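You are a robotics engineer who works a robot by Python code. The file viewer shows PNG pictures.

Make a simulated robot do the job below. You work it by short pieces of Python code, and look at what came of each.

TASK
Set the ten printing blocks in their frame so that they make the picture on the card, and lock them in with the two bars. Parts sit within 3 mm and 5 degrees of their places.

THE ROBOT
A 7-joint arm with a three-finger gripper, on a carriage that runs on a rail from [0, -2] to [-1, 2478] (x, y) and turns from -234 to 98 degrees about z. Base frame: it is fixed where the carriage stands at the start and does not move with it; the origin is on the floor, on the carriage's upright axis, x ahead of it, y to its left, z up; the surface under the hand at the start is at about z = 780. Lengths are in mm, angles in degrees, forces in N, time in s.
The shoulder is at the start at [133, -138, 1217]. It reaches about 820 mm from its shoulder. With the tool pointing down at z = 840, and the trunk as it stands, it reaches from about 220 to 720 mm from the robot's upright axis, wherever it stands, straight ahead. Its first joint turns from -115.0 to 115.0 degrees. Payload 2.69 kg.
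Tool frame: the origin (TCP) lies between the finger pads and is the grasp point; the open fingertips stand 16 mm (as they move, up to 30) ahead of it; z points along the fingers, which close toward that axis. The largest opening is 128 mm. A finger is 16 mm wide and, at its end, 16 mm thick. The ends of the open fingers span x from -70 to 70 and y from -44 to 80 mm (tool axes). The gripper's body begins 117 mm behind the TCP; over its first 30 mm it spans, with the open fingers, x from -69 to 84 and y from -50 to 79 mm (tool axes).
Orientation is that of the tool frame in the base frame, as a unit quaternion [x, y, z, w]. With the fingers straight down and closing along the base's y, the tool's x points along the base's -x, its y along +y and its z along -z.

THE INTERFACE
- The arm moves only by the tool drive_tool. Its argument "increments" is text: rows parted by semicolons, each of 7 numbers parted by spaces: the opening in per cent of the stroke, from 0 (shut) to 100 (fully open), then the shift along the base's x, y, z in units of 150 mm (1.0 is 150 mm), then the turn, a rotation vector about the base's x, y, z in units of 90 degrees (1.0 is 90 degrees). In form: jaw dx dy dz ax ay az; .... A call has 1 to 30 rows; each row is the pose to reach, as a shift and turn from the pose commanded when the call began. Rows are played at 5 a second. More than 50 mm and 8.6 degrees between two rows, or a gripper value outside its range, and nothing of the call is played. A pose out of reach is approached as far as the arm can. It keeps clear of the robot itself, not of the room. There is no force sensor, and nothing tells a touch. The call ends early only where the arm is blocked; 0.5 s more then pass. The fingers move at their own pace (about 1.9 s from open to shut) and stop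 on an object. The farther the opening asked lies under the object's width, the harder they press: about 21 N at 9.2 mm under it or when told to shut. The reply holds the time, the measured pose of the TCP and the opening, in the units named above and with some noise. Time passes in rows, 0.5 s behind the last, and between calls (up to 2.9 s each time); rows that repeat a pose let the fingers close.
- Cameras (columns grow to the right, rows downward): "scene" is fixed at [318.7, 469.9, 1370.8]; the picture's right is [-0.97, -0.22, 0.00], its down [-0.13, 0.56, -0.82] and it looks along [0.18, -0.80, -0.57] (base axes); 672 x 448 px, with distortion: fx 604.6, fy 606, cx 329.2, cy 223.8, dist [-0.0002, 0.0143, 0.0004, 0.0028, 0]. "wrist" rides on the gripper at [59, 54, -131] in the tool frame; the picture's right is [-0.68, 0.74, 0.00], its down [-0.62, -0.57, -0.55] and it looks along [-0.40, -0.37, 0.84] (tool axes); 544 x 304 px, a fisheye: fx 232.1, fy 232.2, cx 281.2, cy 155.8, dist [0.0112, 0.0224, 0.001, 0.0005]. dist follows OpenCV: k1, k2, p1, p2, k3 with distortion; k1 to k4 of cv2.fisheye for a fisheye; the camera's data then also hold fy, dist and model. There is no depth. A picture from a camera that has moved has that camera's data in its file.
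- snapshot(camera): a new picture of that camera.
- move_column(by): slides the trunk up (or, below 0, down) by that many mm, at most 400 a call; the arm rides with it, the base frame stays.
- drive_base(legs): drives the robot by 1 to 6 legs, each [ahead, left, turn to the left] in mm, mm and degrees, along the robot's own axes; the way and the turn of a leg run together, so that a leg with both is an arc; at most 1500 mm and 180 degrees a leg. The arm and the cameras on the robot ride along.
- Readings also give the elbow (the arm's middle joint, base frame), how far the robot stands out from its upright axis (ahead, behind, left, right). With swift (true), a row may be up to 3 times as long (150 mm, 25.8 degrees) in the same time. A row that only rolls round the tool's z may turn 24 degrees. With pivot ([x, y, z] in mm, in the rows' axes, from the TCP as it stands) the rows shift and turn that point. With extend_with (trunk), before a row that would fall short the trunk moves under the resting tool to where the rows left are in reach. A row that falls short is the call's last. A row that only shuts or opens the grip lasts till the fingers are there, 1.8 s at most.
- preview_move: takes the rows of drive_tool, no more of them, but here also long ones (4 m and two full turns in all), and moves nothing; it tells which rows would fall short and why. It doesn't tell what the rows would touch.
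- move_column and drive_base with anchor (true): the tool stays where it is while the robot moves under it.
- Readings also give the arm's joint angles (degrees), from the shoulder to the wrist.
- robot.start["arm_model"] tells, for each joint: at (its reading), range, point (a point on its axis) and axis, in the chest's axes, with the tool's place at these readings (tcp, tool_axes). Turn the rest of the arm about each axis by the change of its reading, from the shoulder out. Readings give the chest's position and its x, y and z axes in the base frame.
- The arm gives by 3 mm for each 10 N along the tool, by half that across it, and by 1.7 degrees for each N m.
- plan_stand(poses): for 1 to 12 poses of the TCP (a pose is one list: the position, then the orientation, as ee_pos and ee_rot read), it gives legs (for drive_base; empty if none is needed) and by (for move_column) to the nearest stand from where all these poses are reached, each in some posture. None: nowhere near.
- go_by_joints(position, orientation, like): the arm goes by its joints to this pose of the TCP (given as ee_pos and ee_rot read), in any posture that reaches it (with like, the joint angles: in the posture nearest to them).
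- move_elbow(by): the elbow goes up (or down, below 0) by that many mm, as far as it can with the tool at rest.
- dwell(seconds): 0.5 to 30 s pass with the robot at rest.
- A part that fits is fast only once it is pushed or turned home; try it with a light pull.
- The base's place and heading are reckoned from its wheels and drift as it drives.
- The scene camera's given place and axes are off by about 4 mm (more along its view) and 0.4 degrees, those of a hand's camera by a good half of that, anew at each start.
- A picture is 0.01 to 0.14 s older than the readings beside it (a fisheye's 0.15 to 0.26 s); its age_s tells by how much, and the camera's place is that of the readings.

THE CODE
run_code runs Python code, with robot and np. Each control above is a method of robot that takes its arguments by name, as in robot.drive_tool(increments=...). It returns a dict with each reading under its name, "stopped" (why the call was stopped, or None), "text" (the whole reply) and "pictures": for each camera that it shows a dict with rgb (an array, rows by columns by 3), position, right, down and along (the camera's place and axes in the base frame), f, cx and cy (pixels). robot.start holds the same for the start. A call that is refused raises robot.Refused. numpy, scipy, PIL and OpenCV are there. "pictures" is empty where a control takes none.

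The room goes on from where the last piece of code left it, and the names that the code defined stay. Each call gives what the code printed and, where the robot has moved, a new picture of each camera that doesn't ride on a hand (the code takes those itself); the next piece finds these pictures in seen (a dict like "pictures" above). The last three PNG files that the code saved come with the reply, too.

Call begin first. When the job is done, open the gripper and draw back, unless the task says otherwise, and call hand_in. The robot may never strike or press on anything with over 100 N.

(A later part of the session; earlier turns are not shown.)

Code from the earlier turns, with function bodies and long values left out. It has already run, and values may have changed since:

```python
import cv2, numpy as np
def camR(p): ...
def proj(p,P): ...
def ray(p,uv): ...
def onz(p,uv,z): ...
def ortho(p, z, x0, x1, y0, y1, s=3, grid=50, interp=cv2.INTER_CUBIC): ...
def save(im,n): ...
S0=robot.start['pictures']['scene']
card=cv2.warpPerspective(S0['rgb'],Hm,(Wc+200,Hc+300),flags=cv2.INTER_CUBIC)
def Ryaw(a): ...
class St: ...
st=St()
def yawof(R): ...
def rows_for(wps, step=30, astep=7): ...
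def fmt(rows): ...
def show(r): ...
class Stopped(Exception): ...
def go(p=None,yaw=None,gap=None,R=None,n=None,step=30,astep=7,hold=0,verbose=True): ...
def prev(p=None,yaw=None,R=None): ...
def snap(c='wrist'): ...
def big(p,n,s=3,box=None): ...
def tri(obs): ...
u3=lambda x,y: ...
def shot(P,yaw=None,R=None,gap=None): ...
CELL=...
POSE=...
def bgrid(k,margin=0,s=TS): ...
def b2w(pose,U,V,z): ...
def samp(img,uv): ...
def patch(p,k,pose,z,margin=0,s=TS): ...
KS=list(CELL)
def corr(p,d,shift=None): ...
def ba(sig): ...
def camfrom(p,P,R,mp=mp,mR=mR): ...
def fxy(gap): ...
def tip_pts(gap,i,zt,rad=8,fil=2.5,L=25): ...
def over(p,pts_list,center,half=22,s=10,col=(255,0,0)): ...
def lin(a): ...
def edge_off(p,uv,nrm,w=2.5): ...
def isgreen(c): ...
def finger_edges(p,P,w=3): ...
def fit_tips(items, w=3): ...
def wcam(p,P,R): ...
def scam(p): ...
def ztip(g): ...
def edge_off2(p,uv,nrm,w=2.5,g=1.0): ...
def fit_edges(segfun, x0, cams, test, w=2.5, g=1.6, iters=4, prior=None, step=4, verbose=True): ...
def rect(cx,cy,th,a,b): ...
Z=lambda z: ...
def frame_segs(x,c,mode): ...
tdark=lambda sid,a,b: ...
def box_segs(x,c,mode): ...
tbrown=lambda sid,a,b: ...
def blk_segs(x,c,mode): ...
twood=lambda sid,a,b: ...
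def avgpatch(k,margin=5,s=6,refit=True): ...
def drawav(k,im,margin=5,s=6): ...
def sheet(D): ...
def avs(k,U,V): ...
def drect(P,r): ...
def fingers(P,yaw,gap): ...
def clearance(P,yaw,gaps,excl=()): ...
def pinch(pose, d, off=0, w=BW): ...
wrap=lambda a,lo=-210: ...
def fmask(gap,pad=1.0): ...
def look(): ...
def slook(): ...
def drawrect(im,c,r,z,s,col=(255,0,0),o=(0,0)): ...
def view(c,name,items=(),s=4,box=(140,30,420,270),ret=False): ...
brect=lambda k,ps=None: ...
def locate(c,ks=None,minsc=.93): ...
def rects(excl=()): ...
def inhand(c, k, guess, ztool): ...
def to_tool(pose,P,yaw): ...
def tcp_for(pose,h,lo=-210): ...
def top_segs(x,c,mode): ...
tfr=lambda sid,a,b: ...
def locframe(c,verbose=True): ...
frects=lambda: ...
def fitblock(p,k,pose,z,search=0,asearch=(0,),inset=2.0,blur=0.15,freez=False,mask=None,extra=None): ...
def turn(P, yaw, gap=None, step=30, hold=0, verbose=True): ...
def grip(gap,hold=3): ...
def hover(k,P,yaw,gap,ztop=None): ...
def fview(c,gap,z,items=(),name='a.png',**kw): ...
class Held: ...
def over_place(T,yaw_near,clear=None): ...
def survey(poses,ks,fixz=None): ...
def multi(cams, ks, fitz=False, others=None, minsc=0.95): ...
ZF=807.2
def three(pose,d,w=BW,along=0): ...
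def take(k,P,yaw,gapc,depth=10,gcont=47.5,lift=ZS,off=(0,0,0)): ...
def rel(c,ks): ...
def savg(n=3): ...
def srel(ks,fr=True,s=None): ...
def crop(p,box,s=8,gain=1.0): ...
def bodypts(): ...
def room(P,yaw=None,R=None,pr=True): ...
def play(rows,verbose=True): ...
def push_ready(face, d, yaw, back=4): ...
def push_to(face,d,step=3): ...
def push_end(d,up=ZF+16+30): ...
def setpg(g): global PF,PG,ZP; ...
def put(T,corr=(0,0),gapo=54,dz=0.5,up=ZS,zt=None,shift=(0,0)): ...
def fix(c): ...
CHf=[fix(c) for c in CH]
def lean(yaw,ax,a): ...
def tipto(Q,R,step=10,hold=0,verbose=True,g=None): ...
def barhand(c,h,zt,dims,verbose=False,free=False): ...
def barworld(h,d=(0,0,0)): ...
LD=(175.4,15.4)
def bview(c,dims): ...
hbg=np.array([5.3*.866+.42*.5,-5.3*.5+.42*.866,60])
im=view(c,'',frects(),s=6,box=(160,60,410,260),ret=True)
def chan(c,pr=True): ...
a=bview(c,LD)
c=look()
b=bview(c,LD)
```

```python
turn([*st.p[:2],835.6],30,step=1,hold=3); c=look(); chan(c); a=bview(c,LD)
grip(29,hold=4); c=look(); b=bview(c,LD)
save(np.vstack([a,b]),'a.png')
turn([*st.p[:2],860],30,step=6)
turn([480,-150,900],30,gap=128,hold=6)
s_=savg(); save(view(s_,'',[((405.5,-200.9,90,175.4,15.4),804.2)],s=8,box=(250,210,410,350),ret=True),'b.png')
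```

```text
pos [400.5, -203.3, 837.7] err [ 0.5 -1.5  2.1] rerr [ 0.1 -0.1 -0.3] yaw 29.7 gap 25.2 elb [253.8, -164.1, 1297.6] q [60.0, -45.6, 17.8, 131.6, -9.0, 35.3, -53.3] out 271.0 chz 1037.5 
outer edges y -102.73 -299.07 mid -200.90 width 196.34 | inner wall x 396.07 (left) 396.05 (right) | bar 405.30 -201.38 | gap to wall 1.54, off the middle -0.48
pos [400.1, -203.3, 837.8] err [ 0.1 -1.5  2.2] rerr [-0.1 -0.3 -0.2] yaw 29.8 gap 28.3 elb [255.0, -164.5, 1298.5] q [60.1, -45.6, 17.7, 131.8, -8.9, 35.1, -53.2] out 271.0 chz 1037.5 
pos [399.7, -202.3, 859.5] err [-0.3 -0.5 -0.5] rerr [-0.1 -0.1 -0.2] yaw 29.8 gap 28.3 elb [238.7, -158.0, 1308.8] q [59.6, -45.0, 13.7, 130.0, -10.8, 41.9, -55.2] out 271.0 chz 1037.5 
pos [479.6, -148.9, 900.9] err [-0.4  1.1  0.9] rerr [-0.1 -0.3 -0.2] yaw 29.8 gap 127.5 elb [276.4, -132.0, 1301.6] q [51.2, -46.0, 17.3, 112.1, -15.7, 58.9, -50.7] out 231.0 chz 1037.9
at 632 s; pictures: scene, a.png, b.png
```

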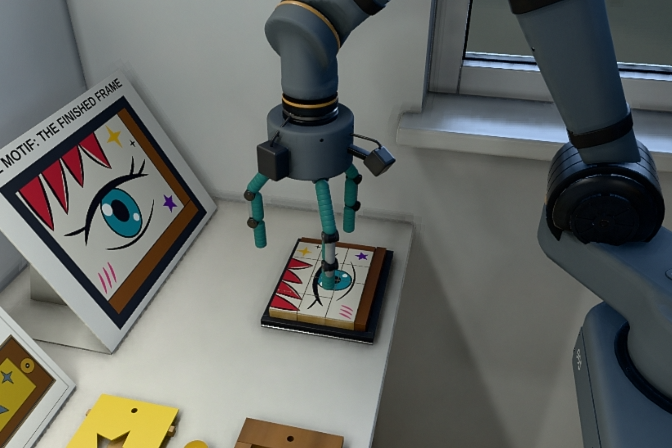

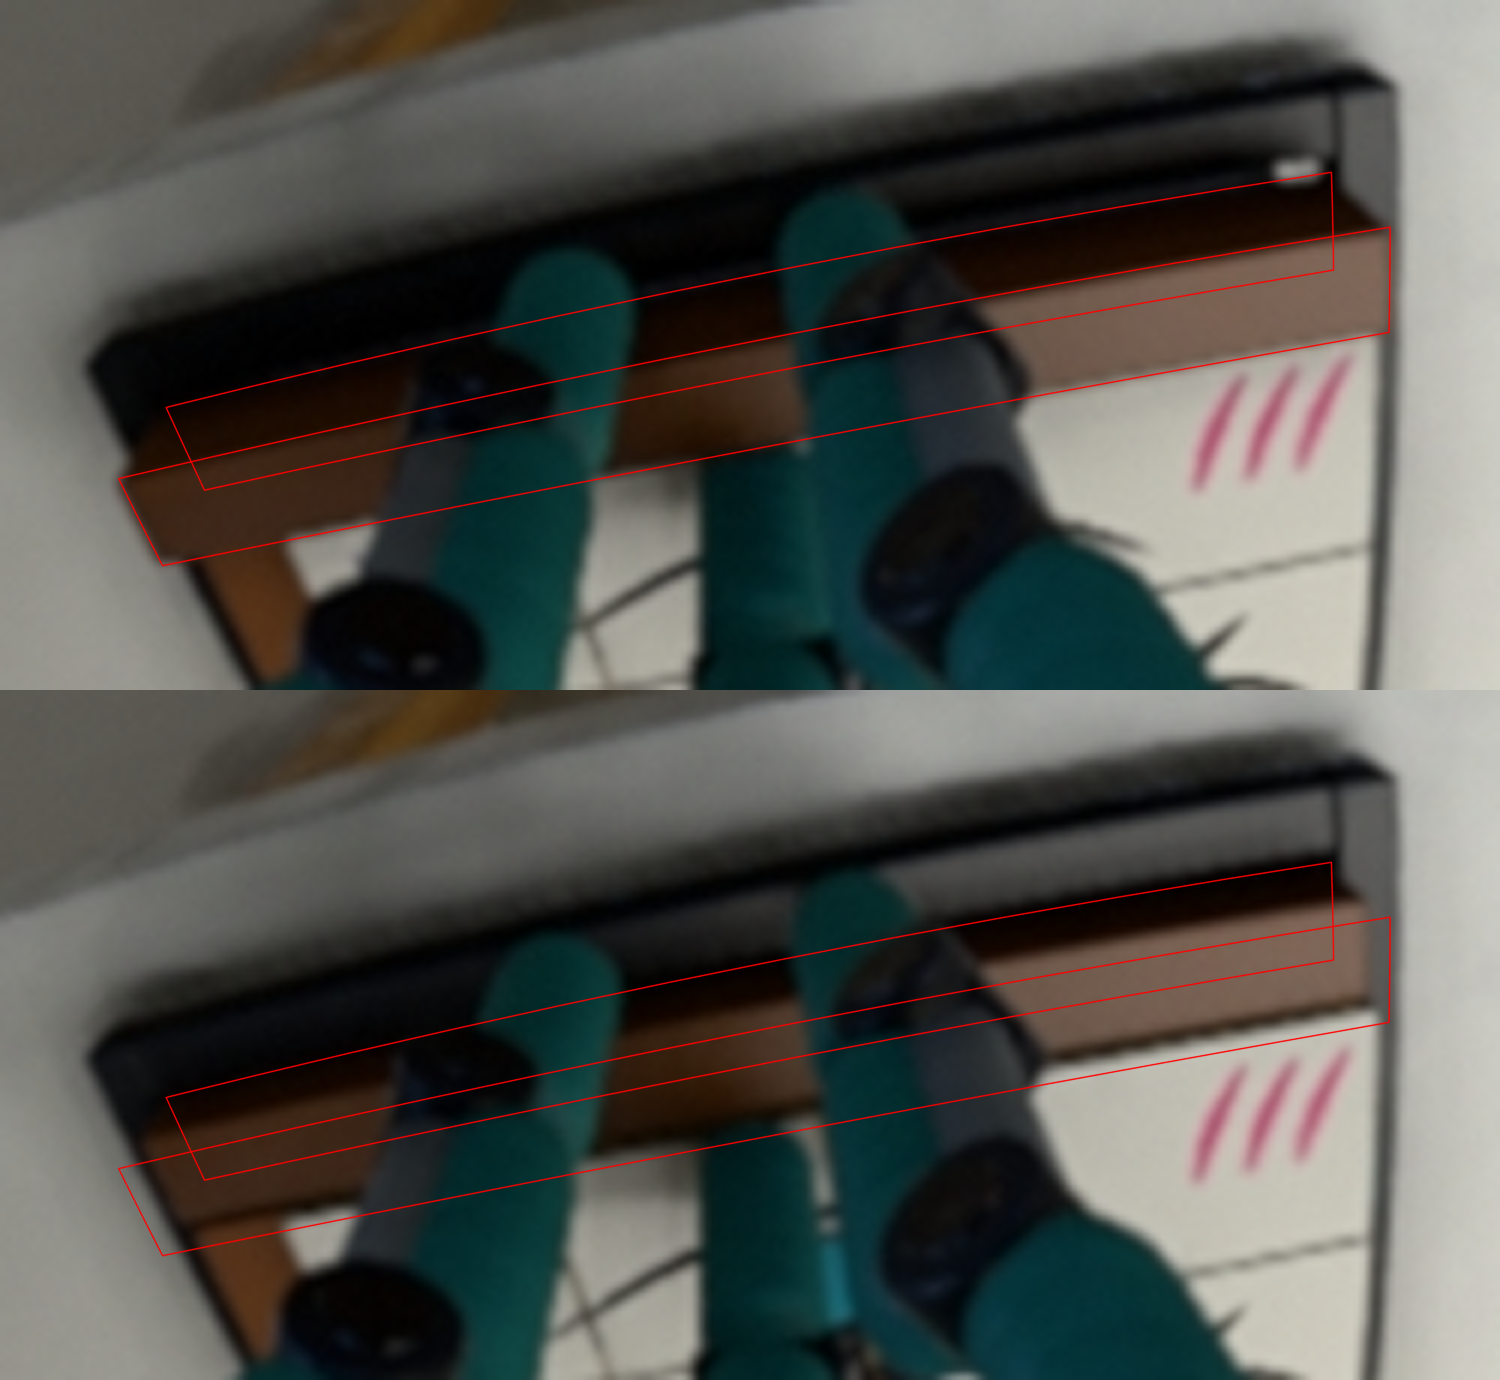

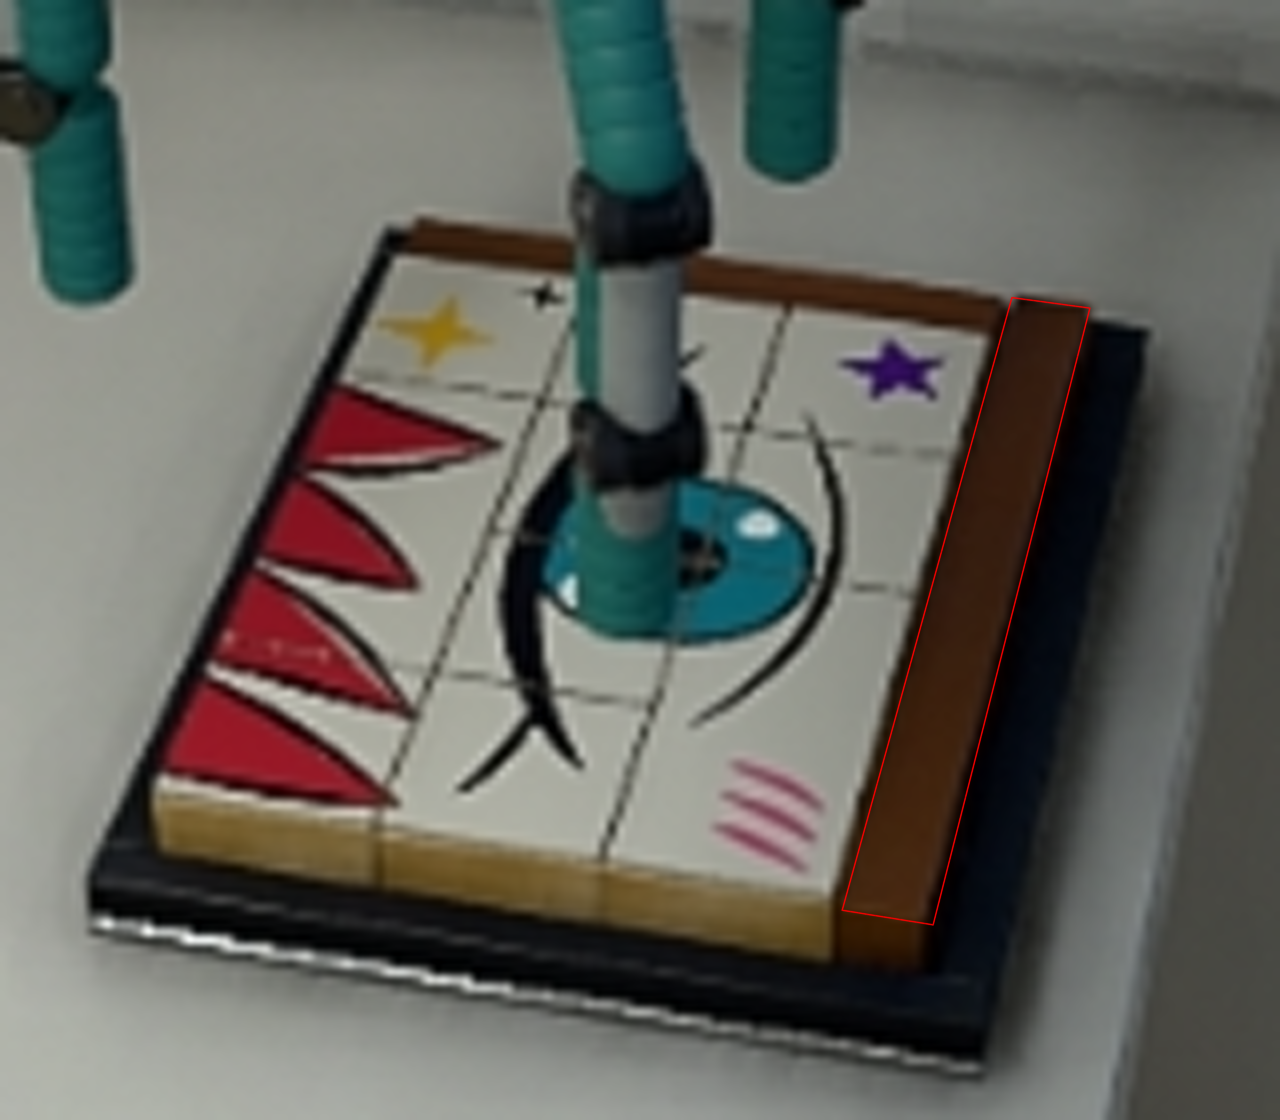

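```python
FV=[]
for P_,y in [([490,-170,880],30),([480,-230,870],0),([500,-180,870],90),([460,-200,870],-90),([430,-210,880],-150)]:
    turn(P_,y,verbose=False); c=look(); c['off']=locate(c); FV.append(fix(c))
turn([450,-120,900],-60,verbose=False); turn([420,-20,1000],0,verbose=True)
s_=savg(5)
print('block: offset from a 40 mm grid centred in the frame (x, y, turn)')
for k in KS:
    r_,c_,w_=CELL[k]; nom=np.array([465.25+68-20-40*r_,-200.9+88-40*c_-20*w_])
    L=[fitblock(q,k,POSE[k],ZF) for q in FV]; L=np.array([l[0] for l in L if l[2]>.96] or [POSE[k]]); m=np.median(L,axis=0)
    print(k,(m-np.r_[nom,0]).round(1),len(L),'scene',(fitblock(s_,k,POSE[k],ZF,blur=.3)[0]-np.r_[nom,0]).round(1))
# mosaic of the tops
acc=[];
for q in FV:
    im=ortho(q,806,380,550,-310,-92,5,grid=0).astype(float); mq=dict(q); mq['rgb']=np.repeat((q['mask']*255).astype(np.uint8)[...,None],3,2)
    m=ortho(mq,806,380,550,-310,-92,5,grid=0)[...,0]>250; im[~m]=np.nan; acc.append(im)
mos=np.nan_to_num(np.nanmedian(acc,axis=0)).astype(np.uint8)
cc=cv2.resize(card[30:990,30:1230],(mos.shape[1],mos.shape[0]))
save(np.hstack([mos,cc]),'a.png')
save(np.hstack([ortho(q,804.2,385,425,-300,-100,4,grid=10).transpose(1,0,2) for q in FV+[s_]]),'b.png')
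```

```text
A(0.3 -1.4 -0.1|1.00) B(0.0 -1.4 -0.1|0.99) C(-0.2 -1.6 -0.0|0.98) D(0.3 -1.1 0.2|1.00) E(0.3 -1.4 -0.1|1.00) F(0.2 -1.2 0.0|0.99) H(0.3 -1.3 -0.0|0.97) I(-0.0 -1.5 -0.2|0.99) J(0.0 -1.6 0.1|1.00)
hand is off by [-0.06  1.32 -0.4 ] rms 0.15
B(-1.4 -0.1 0.2|0.99) C(-1.3 -0.1 0.4|0.99) D(-0.9 -0.4 0.4|1.00) E(-0.9 -0.4 0.3|1.00) F(-0.9 -0.2 0.0|1.00) G(-0.8 -0.1 0.1|1.00) H(-0.0 0.0 -0.0|0.95) I(-0.8 -0.5 0.1|0.99) J(-0.7 -0.4 0.3|1.00)
hand is off by [0.69 0.39 0.67] rms 0.28
A(-0.7 -1.3 -0.0|0.99) B(-1.2 -0.8 0.1|0.98) C(-1.2 -0.5 0.1|0.99) D(-0.7 -1.1 0.4|0.99) E(-0.7 -1.0 0.0|1.00) F(-0.8 -0.7 -0.2|1.00) G(-0.7 -0.6 0.1|1.00) I(-0.7 -1.0 -0.0|0.99)
hand is off by [0.64 0.64 1.07] rms 0.14
A(-0.6 -0.9 0.2|1.00) B(-0.6 -0.7 0.2|0.98) C(-0.5 -0.6 0.2|0.99) D(-0.2 -0.8 0.4|1.00) E(-0.2 -0.8 0.3|1.00) F(-0.2 -0.5 0.0|1.00) G(-0.1 -0.6 0.1|0.99) H(-0.1 -1.0 0.3|0.98) I(-0.3 -0.8 -0.3|0.99) J(-0.2 -0.7 0.1|0.99)
hand is off by [0.43 0.91 0.65] rms 0.11
A(-0.1 -0.5 0.1|1.00) B(-0.4 -0.3 0.1|0.98) D(0.0 -0.4 0.5|1.00) E(0.1 -0.4 0.2|1.00) F(0.1 -0.3 0.1|1.00) G(0.2 -0.4 0.2|1.00) H(0.1 -0.6 0.3|0.99) I(0.0 -0.6 -0.1|0.99) J(0.1 -0.6 0.2|0.99)
hand is off by [-0.01  0.42  0.17] rms 0.14
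pos [418.8, -20.9, 1001.5] err [-1.2 -0.9  1.5] rerr [0.2 0.1 0. ] yaw 0.0 gap 127.5 elb [197.5, -86.2, 1328.0] q [35.6, -52.0, -4.9, 114.6, -23.8, 83.3, -7.7] out 219.0 chz 1037.7 
block: offset from a 40 mm grid centred in the frame (x, y, turn)
A [0.2 1.  0.1] 5 scene [ 0.2  0.6 -0.1]
B [0.1 1.1 0.1] 5 scene [0.8 0.3 0.6]
C [0.5 1.1 0.1] 5 scene [1.4 0.8 0.3]
D [0.8 0.5 0.4] 5 scene [ 3.1  5.  -0.7]
E [1.3 1.2 0.2] 5 scene [3.7 1.3 0.3]
F [1.1 1.  0. ] 5 scene [-2.2  2.8 12.7]
G [1.1 1.3 0. ] 5 scene [ 1.2  0.9 -1.7]
H [1.5 0.8 0.2] 5 scene [1.6 0.3 0.1]
I [ 1.1  0.7 -0.1] 5 scene [ 1.2 -0.2 -0. ]
J [1.1 1.1 0.1] 5 scene [ 1.2  0.2 -0.2]
at 652 s; pictures: scene, b.png
```

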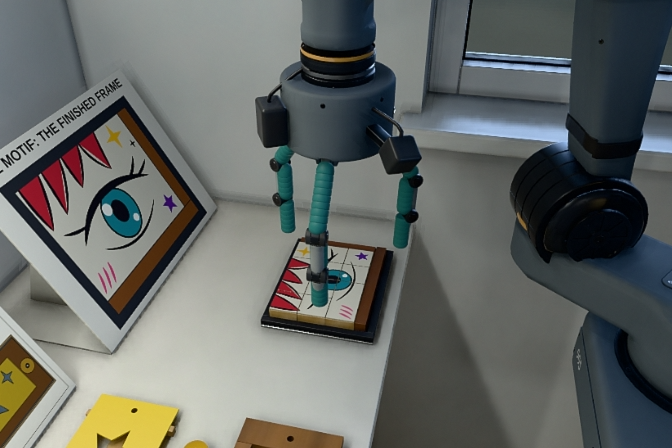

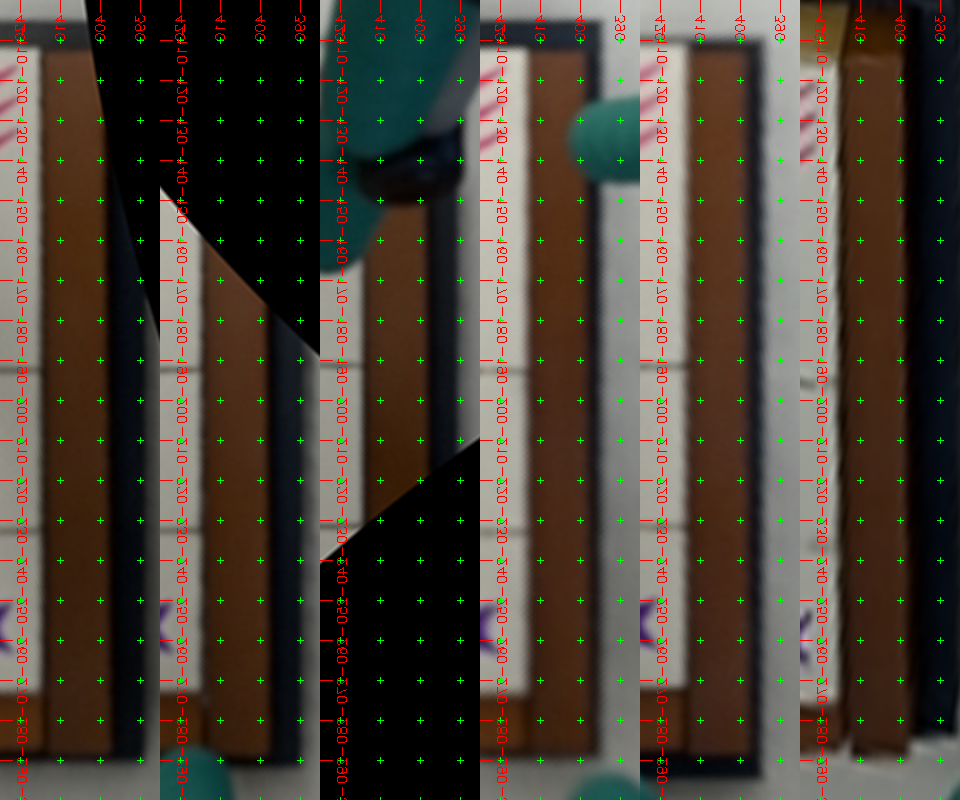

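```python
save(np.hstack([mos,cc]),'mosaic.png')
turn([400,-200,1060],0,hold=2)
robot.dwell(seconds=2)
s_=savg(5)
for k in KS:
    r_,c_,w_=CELL[k]; nom=np.array([465.25+68-20-40*r_,-200.9+88-40*c_-20*w_]); ps,_,sc=fitblock(s_,k,POSE[k],ZF,blur=.3)
    print(k,(ps-np.r_[nom,0]).round(1),round(sc,2))
df=np.abs(s_['rgb'].astype(int)-S0['rgb'].astype(int)).max(-1).clip(0,80)*3
save(np.hstack([s_['rgb'],np.repeat(df.astype(np.uint8)[...,None],3,2)]),'diff.png')
```

```text
pos [399.9, -201.4, 1059.0] err [-0.1 -1.4 -1. ] rerr [ 0.  -0.1  0. ] yaw 0.0 gap 127.5 elb [174.8, -138.5, 1324.5] q [56.4, -40.6, -1.5, 96.7, -31.6, 102.2, -47.6] out 261.0 chz 1037.7 
A [ 0.2  0.6 -0.1] 0.98
B [0.3 0.4 0.1] 0.98
C [ 0.9  0.4 -0.9] 0.93
D [1.  0.1 0.1] 0.99
E [1.4 0.7 0.6] 0.98
F [ 1.4  0.5 -0.3] 0.98
G [ 1.3  0.6 -0.4] 0.98
H [1.6 0.3 0.1] 0.96
I [ 1.2 -0.2 -0. ] 0.97
J [ 1.2  0.2 -0.3] 0.97
at 656 s; pictures: scene, diff.png
```

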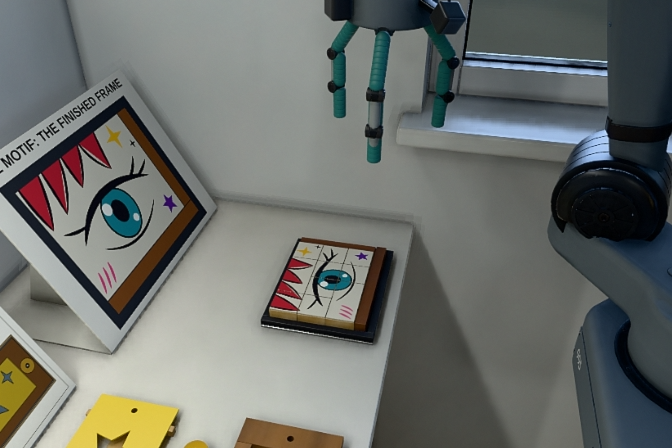

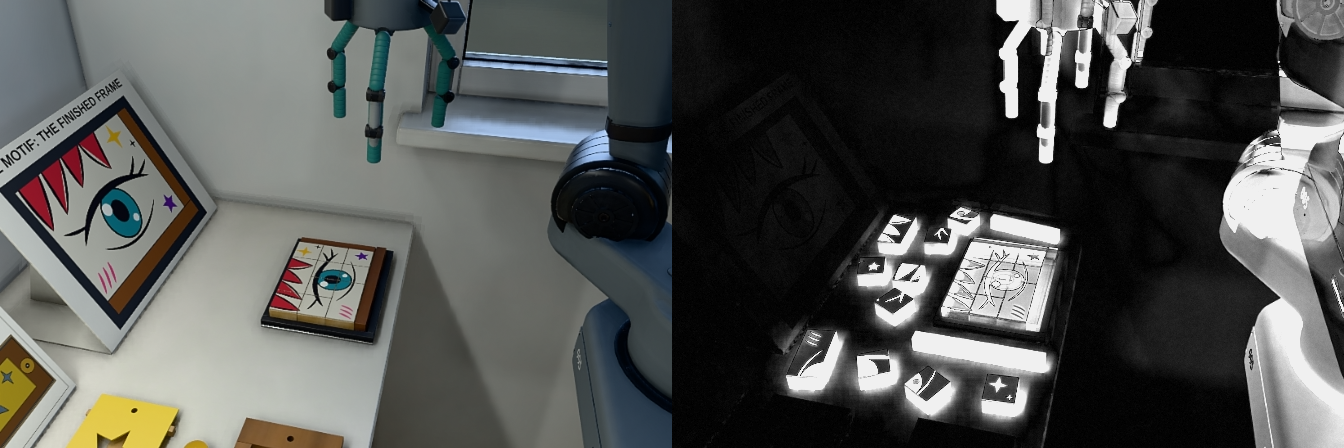

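View /workdir/runs/start0/a.png

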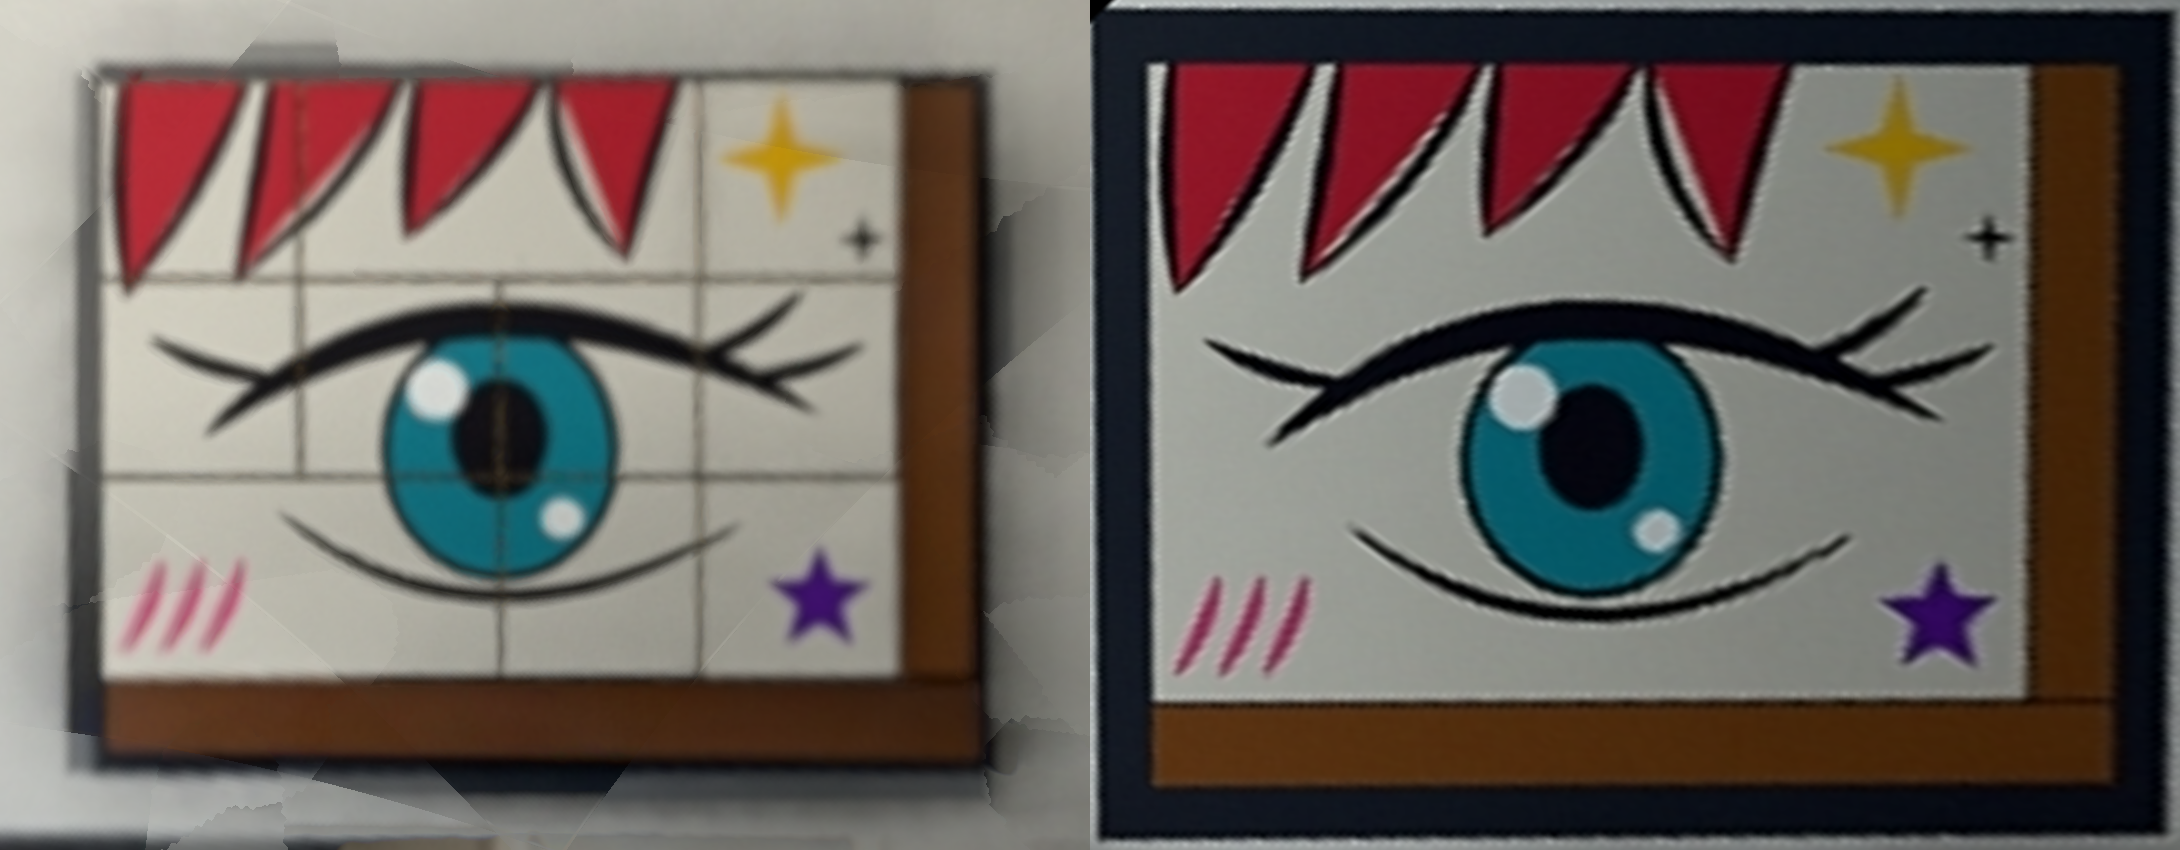

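Request:
hand_in()

```text
Handed in.
```

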